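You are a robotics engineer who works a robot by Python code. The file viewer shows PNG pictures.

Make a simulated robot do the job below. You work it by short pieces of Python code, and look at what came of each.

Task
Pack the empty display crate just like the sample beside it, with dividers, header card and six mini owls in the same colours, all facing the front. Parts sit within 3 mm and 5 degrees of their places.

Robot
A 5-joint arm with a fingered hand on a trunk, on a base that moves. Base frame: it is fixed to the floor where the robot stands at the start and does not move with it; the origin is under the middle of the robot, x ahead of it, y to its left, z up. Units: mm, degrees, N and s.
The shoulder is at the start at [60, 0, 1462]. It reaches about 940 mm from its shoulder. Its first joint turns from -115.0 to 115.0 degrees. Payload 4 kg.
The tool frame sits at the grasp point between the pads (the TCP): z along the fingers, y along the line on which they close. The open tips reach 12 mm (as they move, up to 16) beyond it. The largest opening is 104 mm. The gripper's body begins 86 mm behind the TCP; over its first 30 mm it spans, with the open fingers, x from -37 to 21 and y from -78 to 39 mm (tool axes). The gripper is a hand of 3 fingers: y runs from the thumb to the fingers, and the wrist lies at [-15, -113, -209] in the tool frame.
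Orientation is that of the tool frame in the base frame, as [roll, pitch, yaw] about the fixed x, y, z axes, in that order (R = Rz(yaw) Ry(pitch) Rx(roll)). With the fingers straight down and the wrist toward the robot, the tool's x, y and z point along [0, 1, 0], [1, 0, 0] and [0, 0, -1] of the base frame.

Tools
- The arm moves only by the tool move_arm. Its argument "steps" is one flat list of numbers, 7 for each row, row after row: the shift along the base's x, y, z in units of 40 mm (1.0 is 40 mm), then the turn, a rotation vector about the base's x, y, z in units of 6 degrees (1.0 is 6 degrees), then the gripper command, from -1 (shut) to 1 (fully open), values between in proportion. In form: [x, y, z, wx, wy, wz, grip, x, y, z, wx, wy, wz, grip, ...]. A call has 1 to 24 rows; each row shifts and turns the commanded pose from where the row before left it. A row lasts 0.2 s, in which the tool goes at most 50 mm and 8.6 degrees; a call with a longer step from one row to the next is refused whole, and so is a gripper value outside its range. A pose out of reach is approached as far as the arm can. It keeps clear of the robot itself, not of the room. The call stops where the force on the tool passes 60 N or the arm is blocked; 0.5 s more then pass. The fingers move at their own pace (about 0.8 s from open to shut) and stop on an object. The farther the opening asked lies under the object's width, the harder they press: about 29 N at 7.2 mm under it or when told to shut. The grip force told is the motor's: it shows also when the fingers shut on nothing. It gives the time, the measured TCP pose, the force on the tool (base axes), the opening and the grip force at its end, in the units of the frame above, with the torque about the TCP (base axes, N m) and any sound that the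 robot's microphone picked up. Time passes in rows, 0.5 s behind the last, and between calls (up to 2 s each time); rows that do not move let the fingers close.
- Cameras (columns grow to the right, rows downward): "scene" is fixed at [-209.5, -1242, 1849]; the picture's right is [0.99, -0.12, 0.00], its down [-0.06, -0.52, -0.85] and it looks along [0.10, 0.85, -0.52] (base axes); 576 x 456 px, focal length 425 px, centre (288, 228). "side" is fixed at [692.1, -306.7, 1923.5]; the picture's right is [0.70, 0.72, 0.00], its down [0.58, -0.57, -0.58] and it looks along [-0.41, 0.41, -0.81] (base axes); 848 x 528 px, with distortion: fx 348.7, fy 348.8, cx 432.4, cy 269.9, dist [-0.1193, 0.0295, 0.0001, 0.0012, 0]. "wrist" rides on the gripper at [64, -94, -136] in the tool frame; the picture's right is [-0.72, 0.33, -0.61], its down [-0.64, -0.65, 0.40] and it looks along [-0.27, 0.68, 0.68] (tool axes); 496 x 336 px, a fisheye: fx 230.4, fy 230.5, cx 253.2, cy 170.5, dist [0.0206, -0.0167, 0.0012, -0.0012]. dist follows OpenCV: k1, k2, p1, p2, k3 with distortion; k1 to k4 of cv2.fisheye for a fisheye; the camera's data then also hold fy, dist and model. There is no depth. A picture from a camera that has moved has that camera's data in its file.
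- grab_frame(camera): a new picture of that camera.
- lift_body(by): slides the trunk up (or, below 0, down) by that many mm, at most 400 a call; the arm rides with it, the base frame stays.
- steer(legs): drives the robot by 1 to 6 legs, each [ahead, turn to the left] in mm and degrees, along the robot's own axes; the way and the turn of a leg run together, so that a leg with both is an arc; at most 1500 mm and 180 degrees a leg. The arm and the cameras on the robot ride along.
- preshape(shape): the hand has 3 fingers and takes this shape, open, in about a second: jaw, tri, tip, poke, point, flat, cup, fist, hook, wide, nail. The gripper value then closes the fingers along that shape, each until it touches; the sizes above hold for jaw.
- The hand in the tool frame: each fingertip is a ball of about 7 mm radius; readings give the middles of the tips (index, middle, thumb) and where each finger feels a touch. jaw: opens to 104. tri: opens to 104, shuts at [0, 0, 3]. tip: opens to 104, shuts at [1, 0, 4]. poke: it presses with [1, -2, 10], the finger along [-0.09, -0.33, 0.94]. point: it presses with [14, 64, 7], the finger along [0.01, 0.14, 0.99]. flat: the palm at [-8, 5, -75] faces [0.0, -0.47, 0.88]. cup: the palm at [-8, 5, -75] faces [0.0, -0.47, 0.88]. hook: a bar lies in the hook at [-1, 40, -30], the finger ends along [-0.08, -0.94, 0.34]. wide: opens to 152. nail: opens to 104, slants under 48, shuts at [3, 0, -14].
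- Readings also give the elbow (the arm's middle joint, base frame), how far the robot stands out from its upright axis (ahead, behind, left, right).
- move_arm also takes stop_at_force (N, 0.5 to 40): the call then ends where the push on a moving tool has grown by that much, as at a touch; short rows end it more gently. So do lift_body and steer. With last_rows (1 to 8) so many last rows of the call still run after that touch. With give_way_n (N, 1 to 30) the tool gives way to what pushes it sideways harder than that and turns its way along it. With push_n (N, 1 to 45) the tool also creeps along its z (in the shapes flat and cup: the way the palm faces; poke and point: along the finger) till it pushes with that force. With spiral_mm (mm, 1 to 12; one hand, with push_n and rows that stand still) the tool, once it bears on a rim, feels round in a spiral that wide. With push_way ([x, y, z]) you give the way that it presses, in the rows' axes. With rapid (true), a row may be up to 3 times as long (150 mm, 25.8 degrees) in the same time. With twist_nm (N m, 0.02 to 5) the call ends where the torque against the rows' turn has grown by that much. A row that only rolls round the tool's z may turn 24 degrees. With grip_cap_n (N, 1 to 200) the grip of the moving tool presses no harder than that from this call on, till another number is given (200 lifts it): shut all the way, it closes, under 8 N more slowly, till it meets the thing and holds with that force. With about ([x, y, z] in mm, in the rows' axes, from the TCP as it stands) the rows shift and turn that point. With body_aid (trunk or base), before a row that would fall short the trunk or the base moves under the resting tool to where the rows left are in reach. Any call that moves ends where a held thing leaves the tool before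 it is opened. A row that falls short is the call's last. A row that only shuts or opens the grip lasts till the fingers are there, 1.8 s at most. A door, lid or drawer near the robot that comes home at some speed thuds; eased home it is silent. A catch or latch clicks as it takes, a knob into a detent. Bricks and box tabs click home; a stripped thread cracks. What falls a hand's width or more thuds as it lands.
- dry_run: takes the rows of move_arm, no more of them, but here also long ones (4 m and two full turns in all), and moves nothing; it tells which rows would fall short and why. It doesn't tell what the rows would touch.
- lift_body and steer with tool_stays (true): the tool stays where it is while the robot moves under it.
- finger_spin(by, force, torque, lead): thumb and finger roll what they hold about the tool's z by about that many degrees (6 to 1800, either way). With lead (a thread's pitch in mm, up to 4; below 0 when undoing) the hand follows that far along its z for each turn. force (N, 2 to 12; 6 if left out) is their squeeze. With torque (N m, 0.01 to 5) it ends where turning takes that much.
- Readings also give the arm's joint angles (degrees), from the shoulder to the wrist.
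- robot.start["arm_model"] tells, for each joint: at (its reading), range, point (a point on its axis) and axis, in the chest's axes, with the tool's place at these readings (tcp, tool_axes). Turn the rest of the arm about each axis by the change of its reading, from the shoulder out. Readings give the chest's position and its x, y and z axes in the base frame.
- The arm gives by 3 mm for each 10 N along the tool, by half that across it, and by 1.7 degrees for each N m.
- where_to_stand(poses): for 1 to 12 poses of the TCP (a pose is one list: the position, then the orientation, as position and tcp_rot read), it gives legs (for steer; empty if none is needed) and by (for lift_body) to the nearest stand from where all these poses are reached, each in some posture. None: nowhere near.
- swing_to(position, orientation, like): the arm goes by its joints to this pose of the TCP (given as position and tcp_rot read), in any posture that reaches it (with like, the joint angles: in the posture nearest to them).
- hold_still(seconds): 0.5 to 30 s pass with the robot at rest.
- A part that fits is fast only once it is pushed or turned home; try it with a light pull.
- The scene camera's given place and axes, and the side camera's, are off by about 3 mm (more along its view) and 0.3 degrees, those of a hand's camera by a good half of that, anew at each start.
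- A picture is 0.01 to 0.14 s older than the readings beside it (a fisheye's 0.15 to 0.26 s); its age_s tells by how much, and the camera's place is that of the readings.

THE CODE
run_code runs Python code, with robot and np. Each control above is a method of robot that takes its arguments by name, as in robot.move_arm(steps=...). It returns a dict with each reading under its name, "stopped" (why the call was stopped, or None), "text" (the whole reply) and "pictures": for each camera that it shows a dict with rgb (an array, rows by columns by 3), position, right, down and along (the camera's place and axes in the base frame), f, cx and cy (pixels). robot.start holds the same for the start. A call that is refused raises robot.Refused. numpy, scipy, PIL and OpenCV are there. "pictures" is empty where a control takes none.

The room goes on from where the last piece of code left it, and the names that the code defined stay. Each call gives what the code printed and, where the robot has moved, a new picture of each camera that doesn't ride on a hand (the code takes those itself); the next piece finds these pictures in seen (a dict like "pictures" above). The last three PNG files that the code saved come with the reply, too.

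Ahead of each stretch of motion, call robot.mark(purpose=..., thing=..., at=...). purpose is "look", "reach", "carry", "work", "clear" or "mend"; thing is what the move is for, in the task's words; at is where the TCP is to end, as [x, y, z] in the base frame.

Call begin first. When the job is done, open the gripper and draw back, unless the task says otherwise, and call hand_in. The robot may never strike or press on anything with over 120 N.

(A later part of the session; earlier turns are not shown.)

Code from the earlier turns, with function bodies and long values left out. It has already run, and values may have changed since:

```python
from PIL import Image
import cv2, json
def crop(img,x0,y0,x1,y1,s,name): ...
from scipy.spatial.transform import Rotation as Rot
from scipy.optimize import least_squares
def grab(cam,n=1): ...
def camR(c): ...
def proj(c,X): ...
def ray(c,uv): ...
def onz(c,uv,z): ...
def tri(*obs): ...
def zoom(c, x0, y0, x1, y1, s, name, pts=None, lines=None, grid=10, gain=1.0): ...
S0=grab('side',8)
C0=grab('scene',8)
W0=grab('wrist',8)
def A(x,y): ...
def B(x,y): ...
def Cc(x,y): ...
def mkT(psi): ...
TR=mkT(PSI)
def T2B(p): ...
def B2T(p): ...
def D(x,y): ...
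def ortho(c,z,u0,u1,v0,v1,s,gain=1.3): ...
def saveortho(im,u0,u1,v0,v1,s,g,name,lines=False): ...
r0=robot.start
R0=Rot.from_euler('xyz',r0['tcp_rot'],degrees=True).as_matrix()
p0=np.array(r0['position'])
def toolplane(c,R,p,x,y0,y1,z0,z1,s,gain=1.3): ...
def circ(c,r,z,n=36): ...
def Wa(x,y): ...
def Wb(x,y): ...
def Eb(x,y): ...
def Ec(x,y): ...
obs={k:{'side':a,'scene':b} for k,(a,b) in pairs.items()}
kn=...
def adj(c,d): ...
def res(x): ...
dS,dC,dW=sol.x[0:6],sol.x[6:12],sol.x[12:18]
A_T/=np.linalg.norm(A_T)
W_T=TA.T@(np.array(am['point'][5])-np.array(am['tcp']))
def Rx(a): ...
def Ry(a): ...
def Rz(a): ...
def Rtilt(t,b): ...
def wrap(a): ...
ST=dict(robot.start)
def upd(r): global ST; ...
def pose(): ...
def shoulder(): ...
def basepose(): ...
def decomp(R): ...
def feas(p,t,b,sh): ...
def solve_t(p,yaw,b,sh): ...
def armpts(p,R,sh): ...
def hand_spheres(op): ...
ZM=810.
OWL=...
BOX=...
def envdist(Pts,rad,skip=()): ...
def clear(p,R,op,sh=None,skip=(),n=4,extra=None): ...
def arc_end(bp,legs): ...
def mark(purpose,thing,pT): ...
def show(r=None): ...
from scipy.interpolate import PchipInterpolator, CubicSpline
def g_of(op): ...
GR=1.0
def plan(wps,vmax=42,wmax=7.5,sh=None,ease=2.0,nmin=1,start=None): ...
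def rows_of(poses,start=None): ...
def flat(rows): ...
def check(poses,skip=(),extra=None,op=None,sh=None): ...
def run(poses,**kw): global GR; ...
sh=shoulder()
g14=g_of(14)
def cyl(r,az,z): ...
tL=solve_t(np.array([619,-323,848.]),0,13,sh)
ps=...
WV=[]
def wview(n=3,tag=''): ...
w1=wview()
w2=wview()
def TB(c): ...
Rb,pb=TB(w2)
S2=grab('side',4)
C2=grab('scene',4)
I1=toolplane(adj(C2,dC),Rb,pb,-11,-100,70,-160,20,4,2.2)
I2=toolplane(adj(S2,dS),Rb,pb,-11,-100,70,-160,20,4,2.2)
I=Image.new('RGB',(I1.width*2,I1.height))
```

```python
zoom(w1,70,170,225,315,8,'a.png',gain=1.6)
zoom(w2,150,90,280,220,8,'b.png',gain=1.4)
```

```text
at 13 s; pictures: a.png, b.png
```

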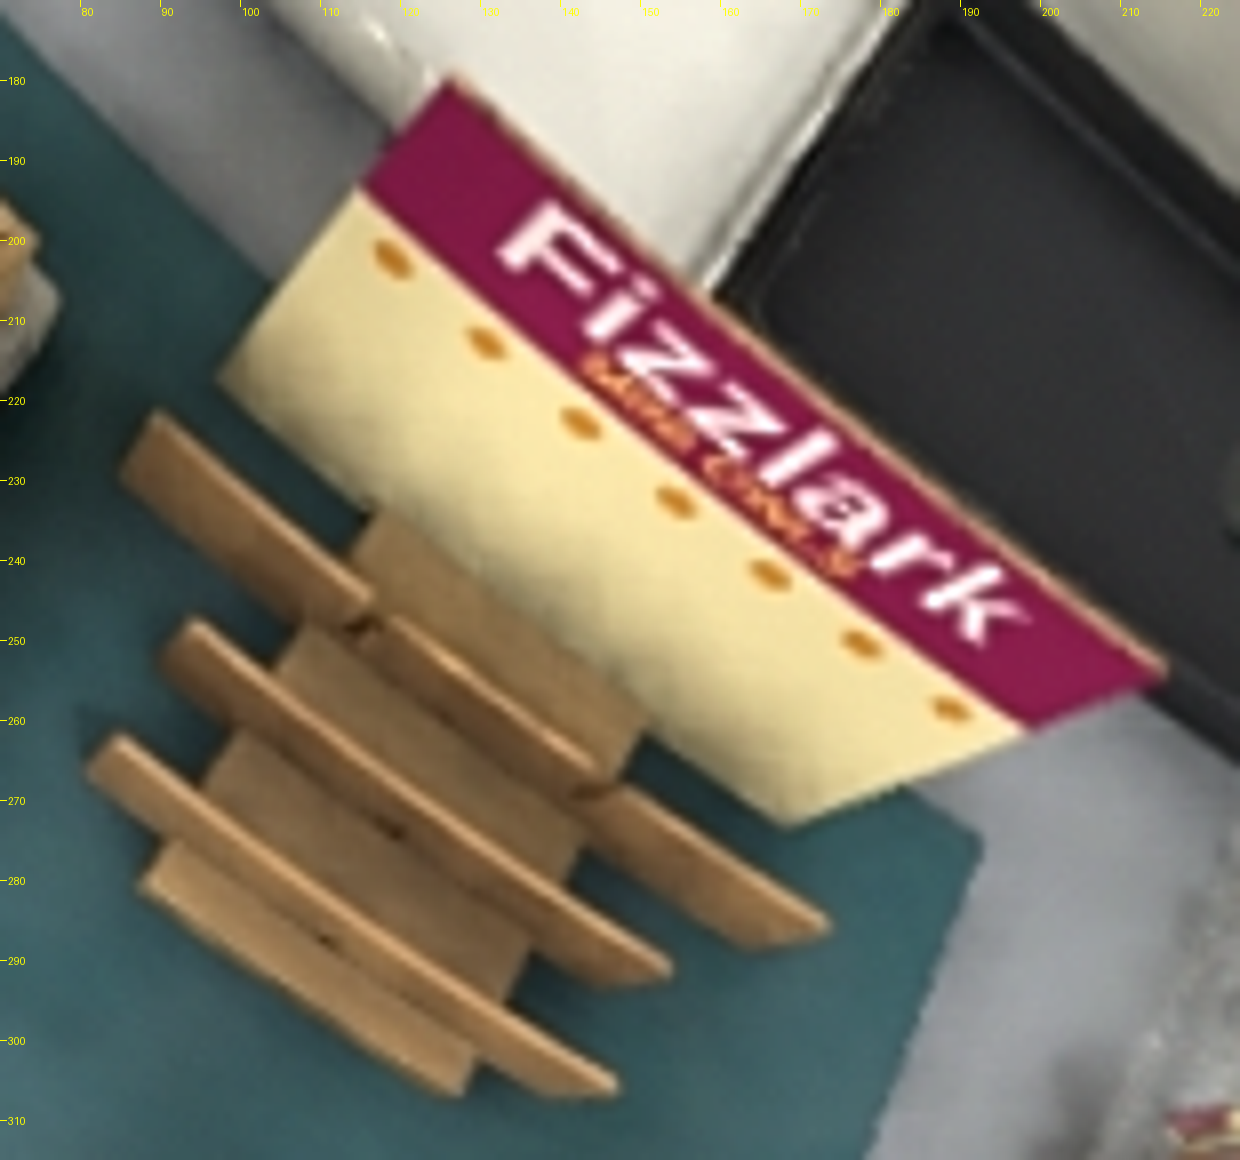

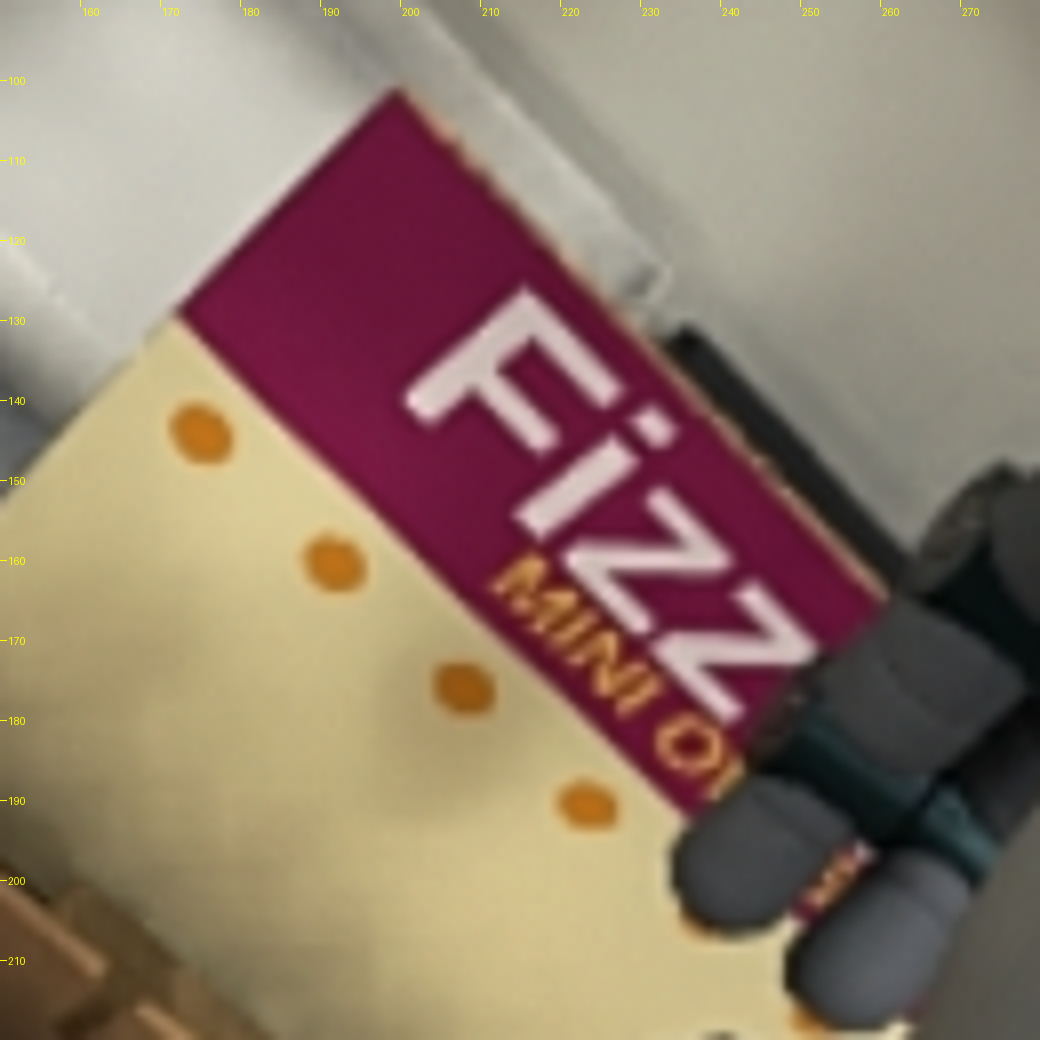

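```python
CAM={'side':S0,'scene':C0,'w':W0,'w1':w1,'w2':w2}
def Z(x0,y0,s): return lambda x,y: np.array([x0+x/s,y0+y/s])
f1=Z(70,170,8);f2=Z(95,165,7);f3=Z(150,90,8)
def ob(k,**kw): obs.setdefault(k,{}).update(kw)
for k in('long TL','long TR','short1 TL','hdr TL','hdr TR'):
    obs[k].pop('side',None);obs[k].pop('scene',None)
ob('long TL',w1=f1(158,411),w2=f2(207,77));ob('long TR',w1=f1(832,927),w2=f2(1012,734))
ob('s2 TL',w1=f1(195,617),w2=f2(255,345),w=Wb(337,321));ob('s2 TR',w1=f1(673,969),w2=f2(851,796),w=Wb(832,391))
ob('short1 TL',w1=f1(120,735),w2=f2(147,490));ob('s1 TR',w1=f1(619,1086),w2=f2(805,948),w=Wb(878,473))
ob('s1 BL',w1=f1(85,772),w2=f2(64,572),w=Wb(298,603));ob('s1 BR',w1=f1(545,1098),w2=f2(670,982))
ob('long BL',w1=f1(117,474),w2=f2(119,194),w=Wb(130,405));ob('long BR',w1=f1(748,948),w2=f2(868,787))
ob('hdr TL',w1=f1(450,76),w2=f3(397,88));ob('hdr TR',w1=f1(1163,680))
ob('hdr band L',w1=f1(358,187),w2=f3(178,314),w=Wa(199,141));ob('hdr band R',w1=f1(1031,733),w=Wa(466,212))
ob('dot1',w1=f1(393,259),w2=f3(202,433),w=Wa(212,163));ob('dot2',w1=f1(486,343),w2=f3(335,563),w=Wa(252,173))
ob('dot3',w1=f1(581,424),w2=f3(464,688),w=Wa(291,183));ob('dot4',w1=f1(676,502),w2=f3(588,806),w=Wa(330,192))
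ob('hdr BR',w1=f1(790,829),w2=f2(900,637))
ob('mat far right',w1=f1(985,845),w2=f2(1083,655))
ob('slotL',w1=f1(381,607),w2=f2(490,341),w=Wb(438,261));ob('slotR',w1=f1(609,781),w2=f2(765,558),w=Wb(678,298))
def adjw(c,he,d):
    Rc=camR(c);e=np.r_[Rc.T@he[:3],Rc.T@he[3:]]
    return adj(c,e+d)
def BA(prior=None):
    global dS,dC,HE,DV,PT
    keys=[k for k in obs if len(obs[k])>=2];wn=[n for n in CAM if n.startswith('w')]
    X0=np.array([tri(*[(CAM[n],uv) for n,uv in obs[k].items()])[0] for k in keys]);m=18+6*len(wn)
    idx={n:[i for i,k in enumerate(keys) if n in obs[k]] for n in CAM};UV={n:np.array([obs[keys[i]][n] for i in idx[n]]) for n in CAM}
    def cams(x):
        cs={'side':adj(S0,x[0:6]),'scene':adj(C0,x[6:12])}
        for i,n in enumerate(wn): cs[n]=adjw(CAM[n],x[12:18],x[18+6*i:24+6*i])
        return cs
    sg=np.array([3,3,3,.3,.3,.3]*2+[1.7]*3+[.18]*3+([.4]*3+[.07]*3)*len(wn))
    def res(x):
        cs=cams(x);X=x[m:].reshape(-1,3);r=[]
        for n in CAM:
            if idx[n]: r.append(((proj(cs[n],X[idx[n]])-UV[n])/0.35).ravel())
        for P_,n,uv in kn: r.append((proj(cs[n],P_)-uv)/0.4)
        r.append(x[:m]/sg);return np.concatenate(r)
    sol=least_squares(res,np.r_[np.zeros(m),X0.ravel()],loss='soft_l1')
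    x=sol.x;dS,dC,HE=x[:6],x[6:12],x[12:18];DV={n:x[18+6*i:24+6*i] for i,n in enumerate(wn)}
    print(x[:m].reshape(-1,6).round(2),np.sqrt(np.mean(sol.fun**2)))
    PT={k:B2T(X) for k,X in zip(keys,x[m:].reshape(-1,3))};return cams(x)
CA=BA()
for k,X in PT.items(): print(k,X.round(1),len(obs[k]))
```

```text
[[-0.39  0.66 -1.13 -0.03 -0.25  0.09]
 [-2.11 -2.27  1.76 -0.35  0.   -0.05]
 [ 1.06 -0.85 -0.58 -0.08 -0.15 -0.03]
 [-0.07  0.03  0.12  0.01 -0.03 -0.  ]
 [-0.24 -0.96 -0.25 -0.2   0.14 -0.02]
 [ 0.32  1.66  0.17  0.04 -0.04  0.03]] 0.6150113890604341
mat near right [ 296.6 -468.4  808.4] 3
mat far right [ 684.2 -468.1  811.4] 4
crate FL [312.5 -29.8 849.5] 2
crate FR [ 312.7 -227.4  850. ] 3
crate BR [ 458.4 -227.2  851.1] 3
crate BL [457.1 -29.4 849.6] 2
blue cap [ 347.  -324.1  900.4] 2
red cap [ 460.3 -336.5  900.6] 2
green cap [ 413.  -423.6  900.5] 2
yel cap [ 504.3 -422.2  900.4] 2
blue body [ 347.1 -324.   835.5] 3
red body [ 460.7 -335.5  835.6] 3
green body [ 413.9 -424.2  837.4] 3
yel body [ 504.4 -422.5  836.4] 3
yelL body [371.5  35.4 838.1] 2
blueL cap [483.2  62.3 898.5] 2
samp red cap [ 579.1 -157.8  941.4] 2
hdr TL [ 661.4 -234.8  962.2] 3
hdr TR [ 659.2 -412.   962.7] 2
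long TL [ 622.7 -230.7  852.5] 3
long TR [ 620.9 -416.3  854.3] 3
short1 TL [ 561.1 -261.6  855. ] 3
samp hdr TL [ 480.3   -6.4 1002. ] 2
s2 TL [ 590.3 -262.1  855.7] 3
s2 TR [ 589.8 -384.7  855.5] 3
s1 TR [ 559.9 -384.3  856.2] 3
s1 BL [ 559.2 -261.8  813. ] 3
s1 BR [ 556.6 -383.6  820. ] 2
long BL [ 619.6 -231.1  813.1] 3
long BR [ 619.9 -418.   810.9] 2
hdr band L [ 658.7 -235.1  917.8] 3
hdr band R [ 658.4 -413.1  917.6] 2
dot1 [ 658.  -248.5  907.3] 3
dot2 [ 658.  -273.5  907.2] 3
dot3 [ 658.1 -298.5  906.9] 3
dot4 [ 657.6 -323.3  907.3] 3
hdr BR [ 654.7 -413.6  813.3] 2
slotL [ 620.3 -292.5  854.1] 3
slotR [ 620.  -353.5  854.9] 3
at 13 s; pictures: none, as the robot has not moved
```

```python
BOX.update({'s1':(559,562,-385,-261,ZM,855.5),'s2':(588.5,591.5,-385,-262,ZM,855.5),'long':(619,622,-416,-231,ZM,855),
 'hdr0':(655.5,659,-413,-235,ZM,870),'hdr1':(657,661,-413,-235,870,915),'hdr2':(658.5,663,-413,-235,915,963)})
OWL.update({'blueR':(347,-324),'redR':(460.5,-336),'green':(413.4,-424),'yelR':(504.3,-422.3),'yelL':(371.5,35.4),'blueL':(483.2,62.3)})
sh=shoulder();pg=np.array([620.3,-323.3,850.]);bL=13.5;tL=solve_t(pg,0,bL,sh);g10=g_of(10);print(tL)
mark('reach','long divider',pg)
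ps=plan([[610,-323,905,tL,bL,g10],[620,-323.3,871,tL,bL,g10]],vmax=25)
check(ps);run(ps)
w3=wview(4);print(ST['fingertips'])
def wc(c): return adjw(c,HE,np.zeros(6))
def boxl(u0,u1,v0,v1,z): return T2B([[u0,v0,z],[u1,v0,z],[u1,v1,z],[u0,v1,z],[u0,v0,z]])
Rb,pb=TB(w3)
zoom(wc(w3),130,110,330,310,6,'a.png',gain=1.6,lines=[boxl(619,622,-416,-231,854.5),boxl(588.5,591.5,-385,-262,855.5)],pts=[pb+Rb@t for t in w3['tips']])
print((Rb.T@(w3['position']-pb)).round(2))
```

```text
6.310849352747201
6 rows; clearance [(3.3, 'hdr1', 'finger', 5), (4.7, 'hdr2', 'finger', 5), (7.3, 'long', 'tip', 5), (13.1, 's2', 'tip', 5), (14.7, 'hdr0', 'tip', 5), (36.9, 'shdr', 'cam', 2)] wrist dist 574
t 14.4 p [ 620.  -322.   869.9] ytb [-0.08  6.16 13.23] F [-0.5 -0.7 -0.2] tq [0.019 0.035 0.02 ] w 10.4 gf 0.1 stop None
  err [-0.   1.3 -1.1] [ 0.14  0.27 -0.05]
[[5.4, 12.4, 3.8], [-10.8, 11.9, 3.5], [-0.2, -12.9, 3.2]]
[  63.62  -94.58 -135.24]
at 14 s; pictures: scene, side, a.png
```

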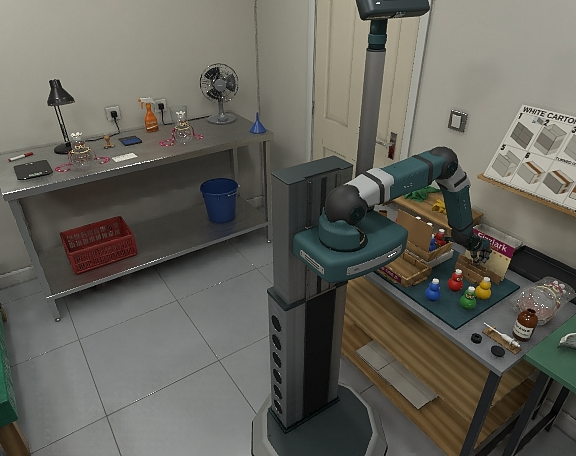

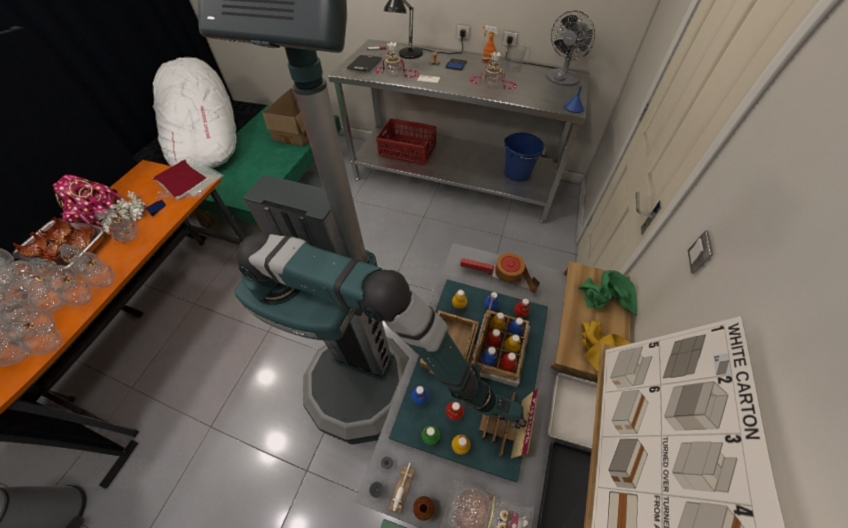

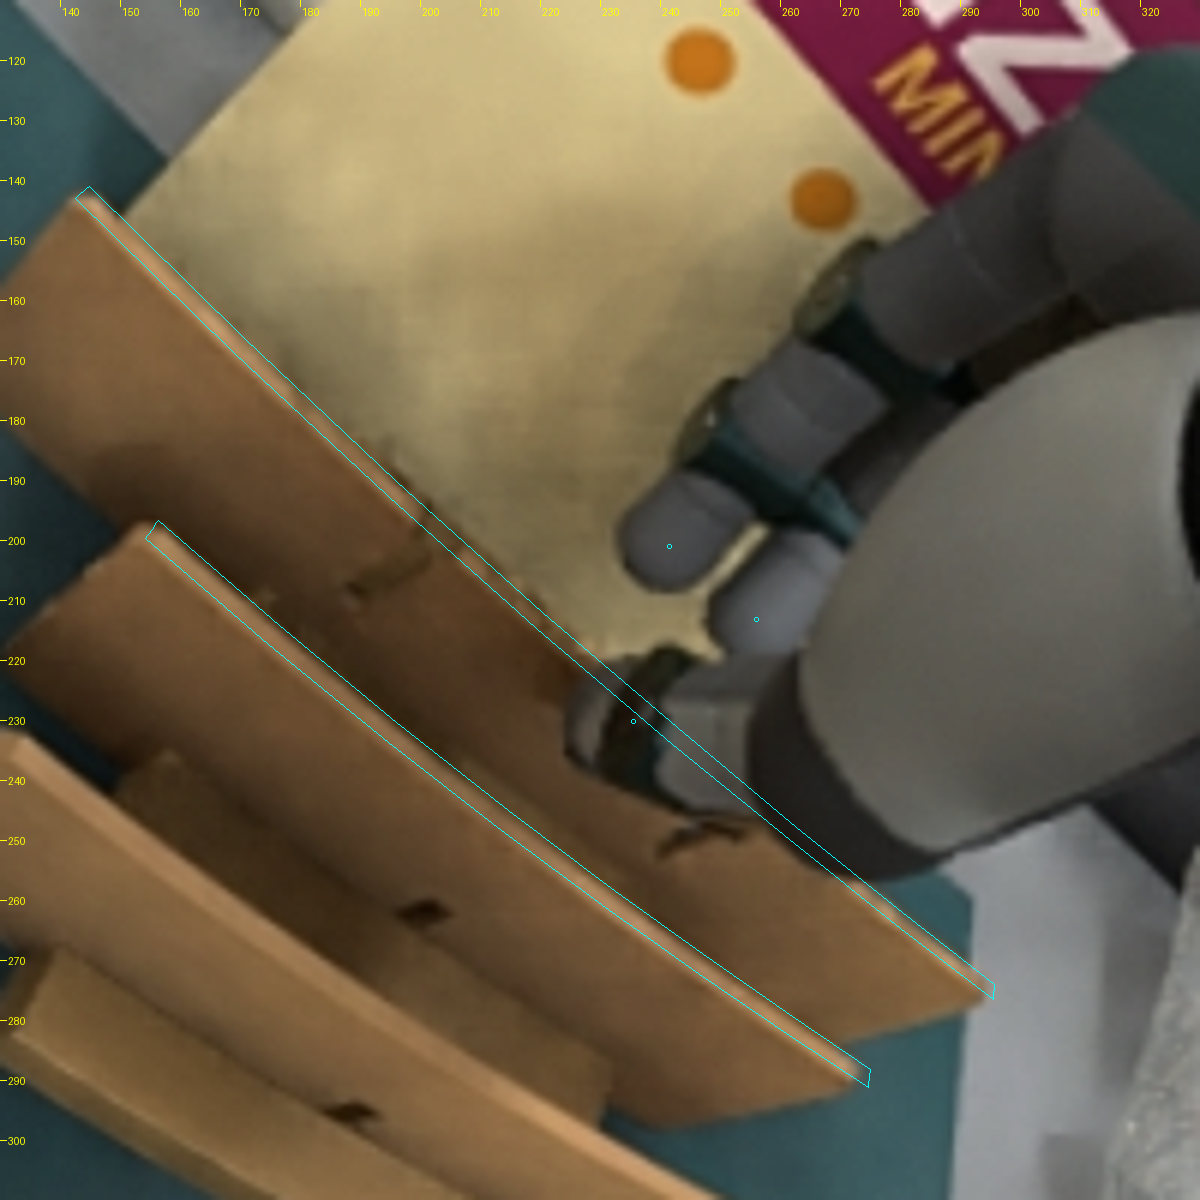

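```python
p,R=pose()
ps=plan([[620.2,p[1]-0.3,850,tL,bL,g10]],vmax=5,ease=1)
r=run(ps,stop_at_force=4);print(r['text'])
w4=wview(3);Rb,pb=TB(w4)
zoom(wc(w4),130,90,330,290,6,'a.png',gain=1.8,lines=[boxl(619,622,-416,-231,854.5),boxl(588.5,591.5,-385,-262,855.5)],pts=[pb+Rb@t for t in w4['tips']]+[T2B(PT['dot2']),T2B(PT['dot1'])])
```

```text
t 15.9 p [ 620.  -322.9  848.3] ytb [ 0.13  6.39 13.82] F [0.4 0.  1.3] tq [0.027 0.031 0.01 ] w 10.0 gf 0.0 stop None
  err [-0.2 -0.6 -1.7] [-0.07 -0.32  0.03]
time_s: 15.9
position: [699.1, 2.3, 848.3]
tcp_rot: [166.1, 6.2, 116.3]
wrist_force: [0.3, 0.2, 1.3]
torque: [0.01, 0.04, 0.01]
gripper_width: 10.0
grip_force: 0.0
shape: jaw
fingertips: [[5.4, 12.4, 3.8], [-10.8, 11.9, 3.5], [0.1, -12.3, 2.7]]
touch: [-, [-11.0, 49.4, -27.8], [0.6, -28.5, -13.2]]
joint angles: [-84.8, 76.9, 0.0, 79.0, 0.0, -27.0, -7.9]
elbow: [386.1, -130.6, 1332.2]
joints allow a turn about the tool's z of: [0.0, 0.0]
trunk travel left (down, up): [-805.0, 185.0]
robot x, y, heading: [42.1, -199.5, -63.4]
stands out: [286.0, 286.0, 721.0, 326.0]
chest position: [43.6, -199.0, 1292.9]
chest axes: [[0.4463, -0.8949, 0.0], [0.8949, 0.4463, -0.0002], [0.0002, 0.0001, 1.0]]
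at 16 s; pictures: scene, side, a.png
```

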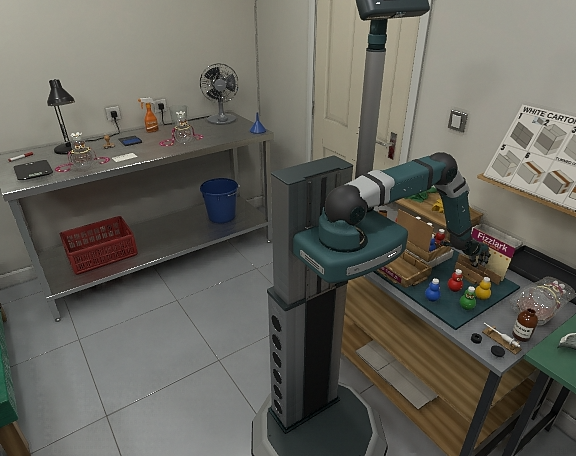

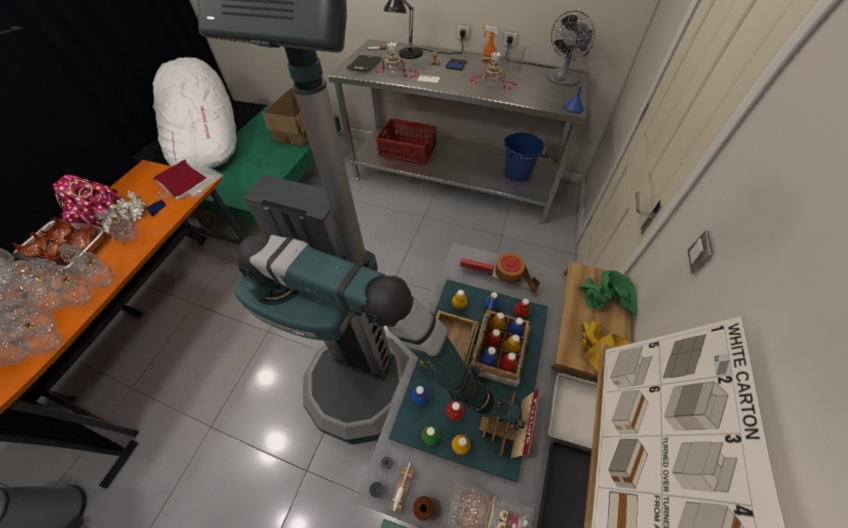

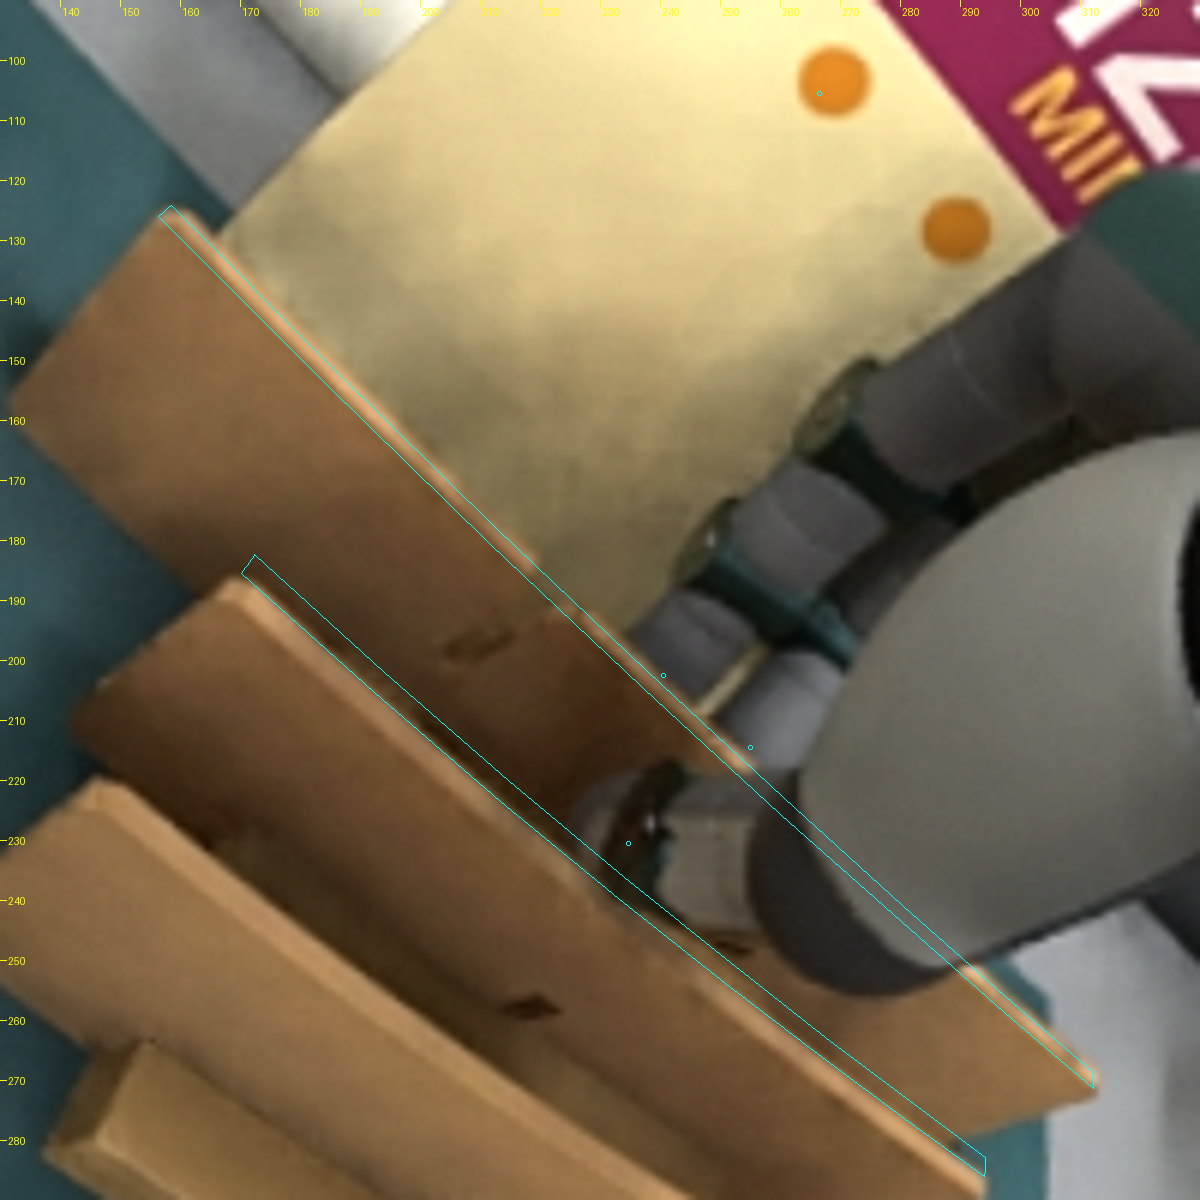

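```python
def grip(g,n=1,**kw):
    global GR
    r=upd(robot.move_arm(steps=[0,0,0,0,0,0,g]*n,**kw));GR=g;show();print('  ',r['fingertips'],r.get('touch'));return r
ST.pop('touch',None)
grip(-1,2,grip_cap_n=14)
mark('carry','long divider',[378,-128,850])
p,R=pose();_,t_,b_=decomp(R)
ps=plan([[p[0]-1,p[1],p[2]+28,t_,b_,-1]],vmax=8,ease=1)
r=run(ps,stop_at_force=14);print(r['fingertips'],r.get('touch'))
w5=wview(3);Rb,pb=TB(w5)
zoom(wc(w5),110,90,330,300,5.5,'a.png',gain=1.8,pts=[pb+Rb@t for t in w5['tips']]+[T2B(PT['dot2']),T2B(PT['dot1'])])
```

```text
t 17.0 p [ 618.7 -323.1  848.8] ytb [ 0.02  6.38 13.72] F [-0.7  0.  -0.1] tq [ 0.009 -0.005  0.02 ] w 0.0 gf 13.8 stop None
   [[6.6, 6.3, 4.1], [-12.2, 6.8, 3.9], [0.3, -5.8, 3.0]] [[6.5, 1.8, 2.7], [-12.1, 1.8, 3.7], [0.2, -0.3, 4.6]]
t 18.6 p [ 618.6 -322.9  876.3] ytb [ 0.03  6.39 13.82] F [-0.5  0.7  0.2] tq [-0.022  0.    -0.03 ] w 0.0 gf 14.4 stop None
  err [ 0.9  0.3 -0.5] [-0.   -0.1  -0.02]
[[4.4, 6.9, 4.6], [-10.0, 6.7, 3.5], [0.3, -5.8, 3.0]] [[5.0, 2.3, 3.2], [-10.7, 1.9, 3.3], [-0.1, -1.4, 4.6]]
at 19 s; pictures: scene, side, a.png
```

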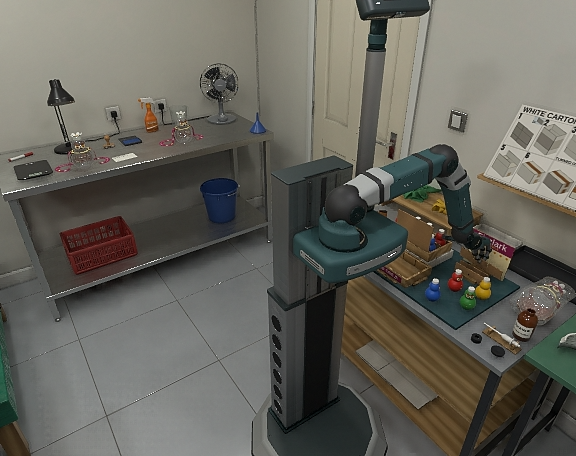

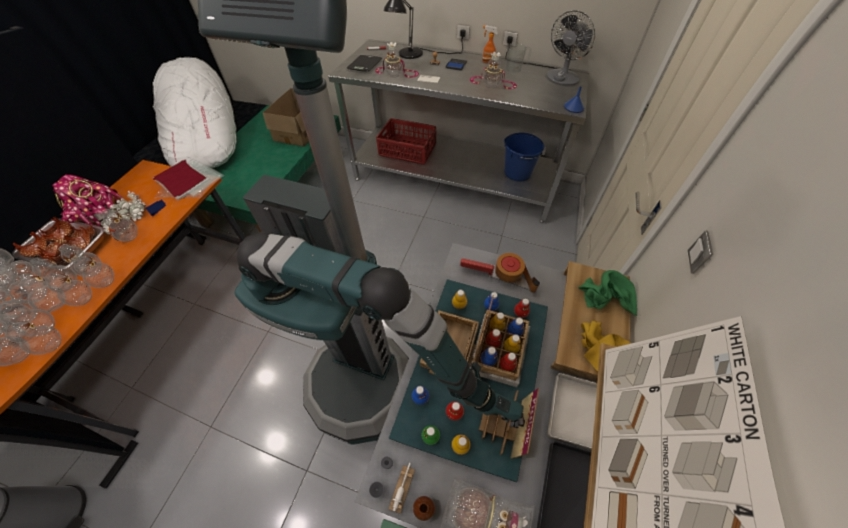

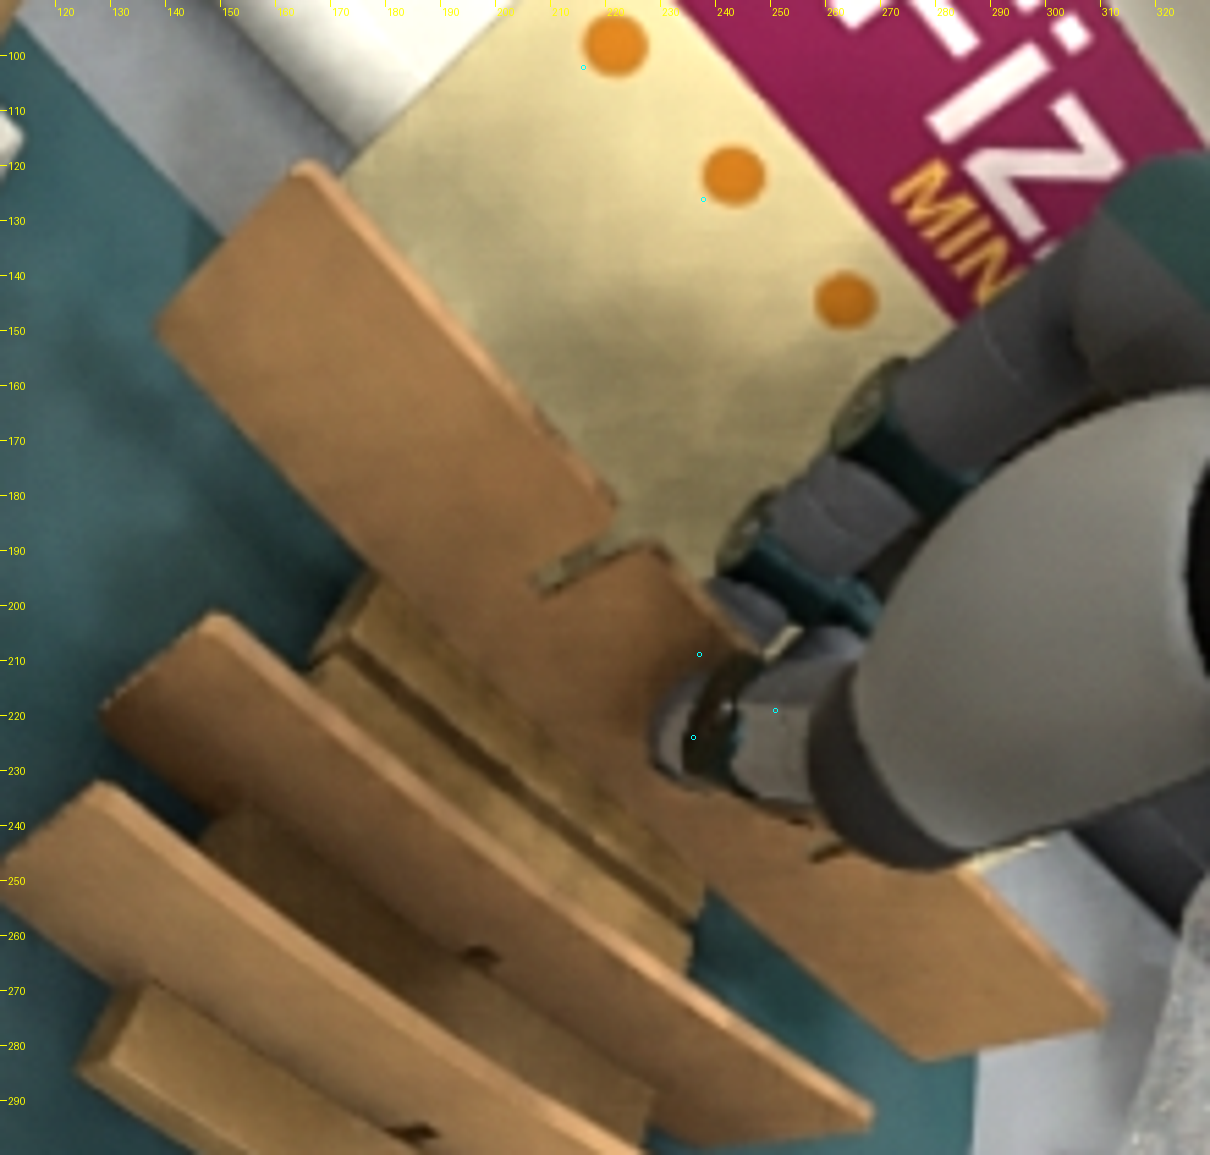

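```python
from scipy.ndimage import map_coordinates
def camT(c):
    "camera re-expressed in the table frame"
    c=dict(c);c['position']=B2T(c['position'])
    for k in('right','down','along'): c[k]=B2T(c[k])
    return c
# nominal hand-eye from the readings
Ms=[];ts=[]
for w in WV:
    Rb_,pb_=TB(w);Ms.append(camR(w)@Rb_);ts.append(Rb_.T@(w['position']-pb_))
print(np.round(ts,1))
u_,s_,vt_=np.linalg.svd(np.mean(Ms,0));MHE=u_@vt_;THE=np.median(ts,0);print(THE)
def camTool(c):
    c=dict(c);c['position']=THE.copy();c['right'],c['down'],c['along']=MHE;return adjw(c,HE,np.zeros(6))
def posefromcam(c):
    Rb_=camR(c).T@MHE;return B2T(c['position']-Rb_@THE),TR.T@Rb_
def find_edges(c,segs,rng=3.0,step=3.0,mask=None,minq=2.0):
    "segs: list of (A,B) 3D in the camera's frame of reference. Gives (seg index, s, uv, normal, strength)"
    out=[];img=c['f32']
    for i,(A_,B_) in enumerate(segs):
        A_=np.asarray(A_,float);B_=np.asarray(B_,float);n=max(2,int(np.linalg.norm(proj(c,A_)-proj(c,B_))/step))
        for s in (np.arange(n)+.5)/n:
            X=A_+(B_-A_)*s;uv=proj(c,X);tn=proj(c,X+(B_-A_)*1e-3)-uv;tn/=np.linalg.norm(tn);nr=np.array([-tn[1],tn[0]])
            if not(3<uv[0]<img.shape[1]-3 and 3<uv[1]<img.shape[0]-3): continue
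            if mask is not None and mask[int(uv[1]),int(uv[0])]: continue
            ds=np.arange(-rng-.5,rng+.51,.1);G=uv+ds[:,None,None]*nr+np.array([-1,0,1])[None,:,None]*tn-.5
            pr=np.stack([map_coordinates(img[...,k],[G[...,1],G[...,0]],order=1).mean(1) for k in range(3)],-1)
            g=np.linalg.norm(pr[10:]-pr[:-10],axis=1);g=np.convolve(g,np.ones(5)/5,'same');j=g.argmax()
            if j<3 or j>len(g)-4 or g[j]<minq: continue
            out.append((i,s,uv+nr*ds[j+5],nr,g[j]))
    return out
def plate_pts(x,L,H,T):
    "x: pose of the top middle in the tool frame; plate axes: s along +x(left), n along +y, h along +z(down)"
    R=Rot.from_rotvec(np.radians(x[3:6])).as_matrix()
    return lambda s,n,h: x[:3]+R@np.array([s,n,h],float)
f=Z(110,90,5.5);ct=camTool(w5)
LL,HH,TT=185.,42.5,3.
corn=[((1,-1,0),f(289,173)),((1,1,0),f(310,158)),((1,-1,1),f(152,326)),((-1,-1,1),f(920,1062)),((-1,-1,0),f(1109,1021))]
def rs(x):
    P_=plate_pts(x,LL,HH,TT);r=[proj(ct,P_(a*LL/2,b*TT/2,c*HH))-uv for (a,b,c),uv in corn]
    R=Rot.from_rotvec(np.radians(x[3:6])).as_matrix()
    return np.r_[np.ravel(r)/.4,(np.array([-1.5,0.4,4])-x[:3])@R[:,1]/.5]
s=least_squares(rs,[0,0,-5,0,0,0]);xl=s.x;print(s.x.round(2),s.fun.round(1))
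p,R=posefromcam(w5);Rp=R@Rot.from_rotvec(np.radians(xl[3:6])).as_matrix();print('plate in the room',(p+R@xl[:3]).round(1),np.round(decomp(Rp),2))
```

```text
[[  64.2  -94.9 -135.7]
 [  66.4  -93.7 -135.8]
 [  64.1  -95.5 -135.2]
 [  63.6  -94.6 -135.2]
 [  64.2  -93.7 -137.4]
 [  63.2  -93.2 -137.2]]
[  64.15530429  -94.15463855 -135.73205241]
[-1.88  1.84 -5.94  7.43  6.87  2.92] [ 1.5 -2.1 -1.8  0.2  0.6  2.3 -1.4 -1.7  1.   1.5 -0.3]
plate in the room [ 619.7 -324.7  884.6] [-3.18 -1.05  6.58]
at 19 s; pictures: none, as the robot has not moved
```

```python
def handmask(c):
    im=c['f32'];r,g,b=im[...,0],im[...,1],im[...,2]
    m=np.zeros(r.shape,np.uint8)
    cv2.fillPoly(m,[np.array([(226,196),(238,178),(258,148),(310,112),(496,130),(496,336),(390,336),(340,236),(290,256),(252,250),(224,234)],np.int32)],1)
    return m>0
def plate_segs(L,H,T,slots=(),slotside=0):
    S=[]
    xs=[-L/2]+[y for x in slots for y in(x-3.5,x+3.5)]+[L/2];full=[(-L/2+1,L/2-1)];cut=[(xs[i]+1,xs[i+1]-1) for i in range(0,len(xs),2)]
    for a,b in(cut if slotside==1 else full): S.append(((a,-T/2,H),(b,-T/2,H)))
    for a,b in(cut if slotside==0 else full): S.append(((a,T/2,0),(b,T/2,0)))
    S.append(((L/2,-T/2,1),(L/2,-T/2,H-1)));S.append(((-L/2,-T/2,1),(-L/2,-T/2,H-1)))
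    return S
def fit_plate(c,x0,L,H,T,slots=(),slotside=0,touch=None,free=False,name=None,box=(110,90,330,300),segfun=None,rngs=(3,2,1.5)):
    ct=camTool(c);mask=handmask(c);x=np.r_[x0,L,H];sf=segfun or plate_segs
    for rng in rngs:
        P_=plate_pts(x,L,H,T);S=sf(x[6],x[7],T,slots,slotside)
        E=find_edges(ct,[(P_(*a),P_(*b)) for a,b in S],rng=rng,step=2,mask=mask,minq=4)
        ii=np.array([e[0] for e in E]);ss=np.array([e[1] for e in E])[:,None];uv=np.array([e[2] for e in E]);nr=np.array([e[3] for e in E])
        def rs(x):
            S=np.array(sf(x[6],x[7],T,slots,slotside));R=Rot.from_rotvec(np.radians(x[3:6])).as_matrix()
            X=(S[ii,0]*(1-ss)+S[ii,1]*ss)@R.T+x[:3];r=((proj(ct,X)-uv)*nr).sum(1)/.25
            return np.r_[r,(np.array(touch)-x[:3])@R[:,1]/.2,(x[6]-L)/(2 if free else .1),(x[7]-H)/(2 if free else .1)]
        s=least_squares(rs,x,loss='cauchy');x=s.x
    sd=np.sqrt(np.diag(np.linalg.inv(s.jac.T@s.jac)))
    print('plate',x.round(2),'sd',sd.round(2),'n',len(E),'med',np.median(np.abs(s.fun)).round(2))
    if name:
        P_=plate_pts(x,L,H,T);zoom(ct,*box,5.5,name,gain=1.6,lines=[[P_(*a),P_(*b)] for a,b in sf(x[6],x[7],T,slots,slotside)])
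    return x
xl=fit_plate(w5,xl[:6],LL,HH,TT,(-30.5,30.5),0,[-1.5,.4,4],free=True,name='a.png')
def plate_room(x,c=None):
    p,R=posefromcam(c) if c is not None else pose();Rp=R@Rot.from_rotvec(np.radians(x[3:6])).as_matrix();return p+R@x[:3],Rp
pp,Rp=plate_room(xl,w5);print(pp.round(1),np.round(decomp(Rp),2))
```

```text
plate [ -2.89   1.63  -3.3    9.81   8.25   1.98 187.32  38.7 ] sd [0.3  0.18 0.25 0.57 0.19 0.16 0.55 0.44] n 170 med 0.42
[ 620.1 -326.   882.1] [-2.24 -2.23  4.15]
at 19 s; pictures: a.png
```

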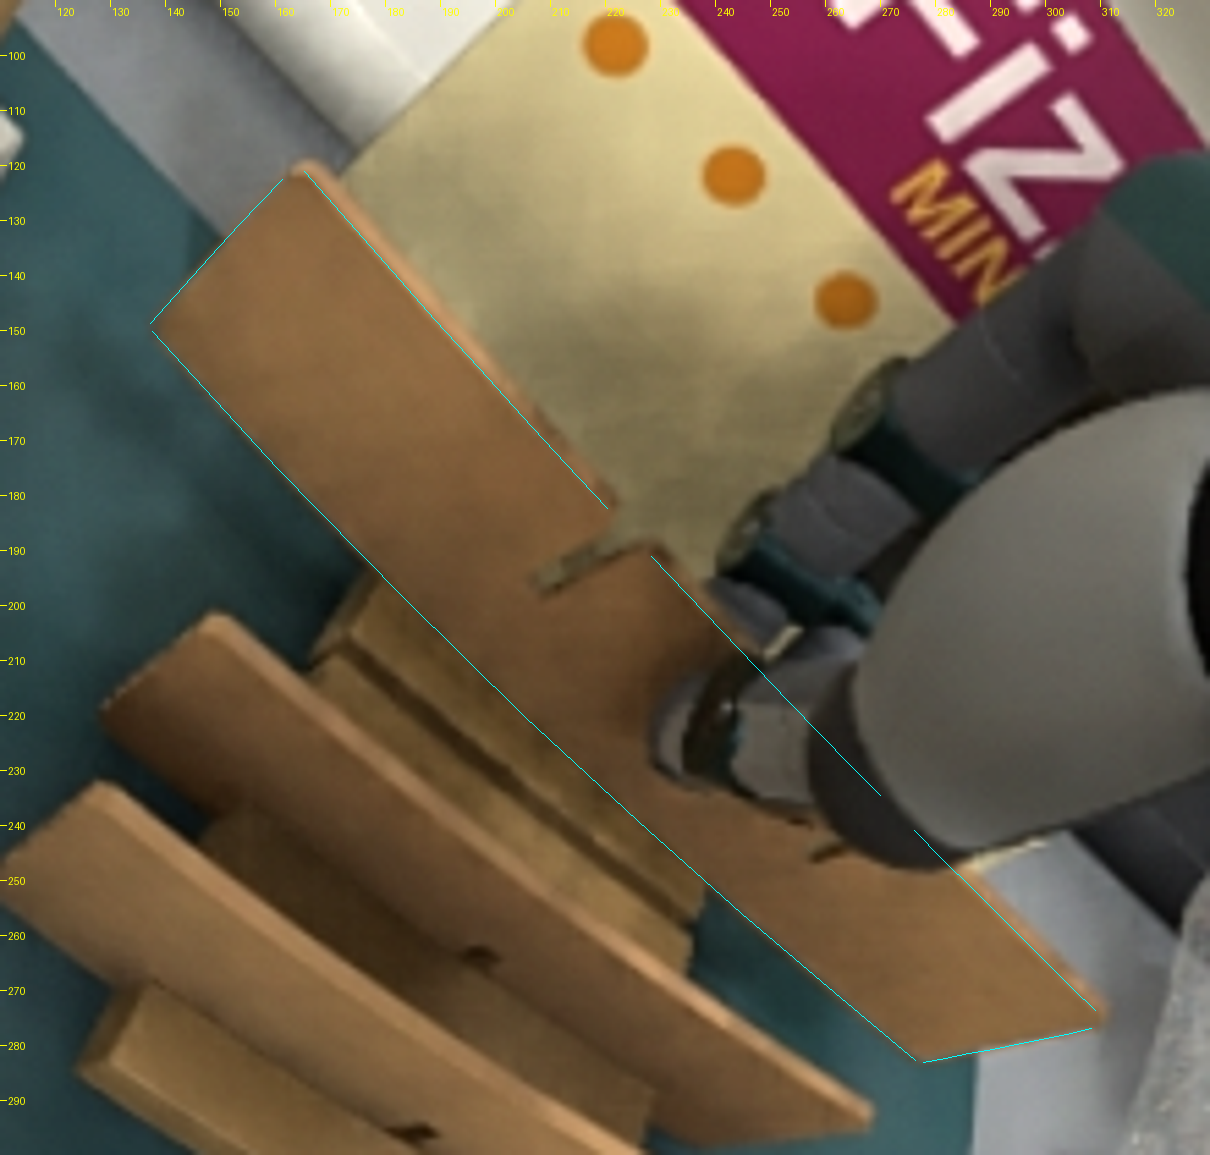

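```python
def plate_segs(L,H,T,slots=(),slotside=0):
    S=[]
    xs=[-L/2]+[y for x in slots for y in(x-3.5,x+3.5)]+[L/2];full=[(-L/2+1,L/2-1)];cut=[(xs[i]+1,xs[i+1]-1) for i in range(0,len(xs),2)]
    for a,b in(cut if slotside==1 else full): S.append(((a,-T/2,H),(b,-T/2,H)))
    for a,b in(cut if slotside==0 else full): S.append(((a,-T/2,0),(b,-T/2,0)))
    S.append(((L/2,-T/2,1),(L/2,-T/2,H-1)));S.append(((-L/2,-T/2,1),(-L/2,-T/2,H-1)))
    return S
xl=fit_plate(w5,[-1.9,1.8,-5.9,8,7,2.7],LL,HH,TT,(-30.5,30.5),0,[-1.5,.4,4],free=True,rngs=(1.5,1.2,1.2))
pp,Rp=plate_room(xl,w5);print(pp.round(1),np.round(decomp(Rp),2))
def held_pts(x,L,H):
    P_=plate_pts(x,L,H,3);Q=np.array([P_(s,0,h) for s in np.linspace(-L/2,L/2,15) for h in(0,H/2,H)]);return Q,np.full(len(Q),1.5)
def tool_for_plate(x,ptop,yaw,tp=0,bp=0):
    "tool pose that puts the plate's top middle at ptop with this yaw"
    Rp=Rz(yaw)@Rtilt(tp,bp);R=Rp@Rot.from_rotvec(np.radians(x[3:6])).as_matrix().T
    return np.array(ptop,float)-R@x[:3],R
def shoulder_line(p,R,u_sh):
    w=p+R@W_T;a=R@A_T;return w[1]+(u_sh-w[0])*a[1]/a[0]
pt,Rt=tool_for_plate(xl,[378,-128.5,856],0);print(pt,decomp(Rt),shoulder_line(pt,Rt,-55))
BOX.pop('long');_,tP,bP=decomp(Rt)
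p,R=pose();_,t_,b_=decomp(R)
ps=plan([[p[0]-2,p[1],912,t_,b_,-1],[590,-324,965,t_,b_-1,-1],[500,-322,985,tP,bP+1,-1],[380,-318,975,tP,bP,-1]],vmax=32)
check(ps,extra=held_pts(xl,LL,HH));check(ps[5:],extra=held_pts(xl,LL,HH))
```

```text
plate [ -3.35   2.05  -5.86   9.67   8.28   1.98 187.44  41.43] sd [0.3  0.18 0.26 0.54 0.18 0.15 0.54 0.46] n 173 med 0.41
[ 619.9 -326.2  884.7] [-2.22 -2.25  4.28]
[ 376.90625702 -126.10389844  849.45601489] (np.float64(2.6925719557936434), np.float64(8.519699681961034), np.float64(9.491385722367568)) -83.97833383665323
12 rows; clearance [(9.0, 'hdr2', 'finger', 0), (11.0, 'hdr1', 'finger', 0), (19.1, 'rack', 'held', 0), (24.2, 'hdr0', 'tip', 0), (24.8, 's2', 'tip', 0), (30.1, 'sample', 'held', 1)] wrist dist 566
7 rows; clearance [(33.4, 'green', 'held', 4), (36.7, 'yelR', 'held', 1), (38.0, 'redR', 'held', 2), (38.7, 'blueR', 'held', 6), (43.7, 'shdr', 'held', 2), (50.5, 'sowls', 'held', 1)] wrist dist 459
at 19 s; pictures: none, as the robot has not moved
```

```python
run(ps);print(ST['fingertips'],ST.get('touch'))
w6=wview(3)
xl2=fit_plate(w6,xl[:6],LL,HH,TT,(-30.5,30.5),0,[-1.5,.4,4],free=True,rngs=(3,1.5,1.2),name='a.png')
zoom(w6,0,0,496,336,2.4,'b.png',grid=20,gain=1.2)
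print(basepose(),shoulder())
```

```text
t 21.3 p [ 380.6 -318.5  974.7] ytb [0.45 8.62 9.59] F [-0.1  0.2  0.3] tq [-0.013  0.018 -0.02 ] w 0.0 gf 13.3 stop None
  err [ 0.6 -0.5 -0.3] [-0.1 -0.1  0.2]
[[4.4, 6.9, 4.6], [-12.3, 6.0, 3.7], [0.3, -5.8, 3.0]] [[4.9, 1.9, 3.5], [-10.5, 1.1, 2.3], [-0.1, -0.9, 2.4]]
plate [ -3.61   1.17  -6.37   4.94   6.43   4.47 188.52  43.27] sd [0.32 0.21 0.28 0.63 0.17 0.13 0.56 0.64] n 178 med 0.38
[ -55.46091648 -196.20587846  -91.1       ] [ -55.10850815 -256.58333393 1292.9       ]
at 21 s; pictures: scene, side, a.png, b.png
```

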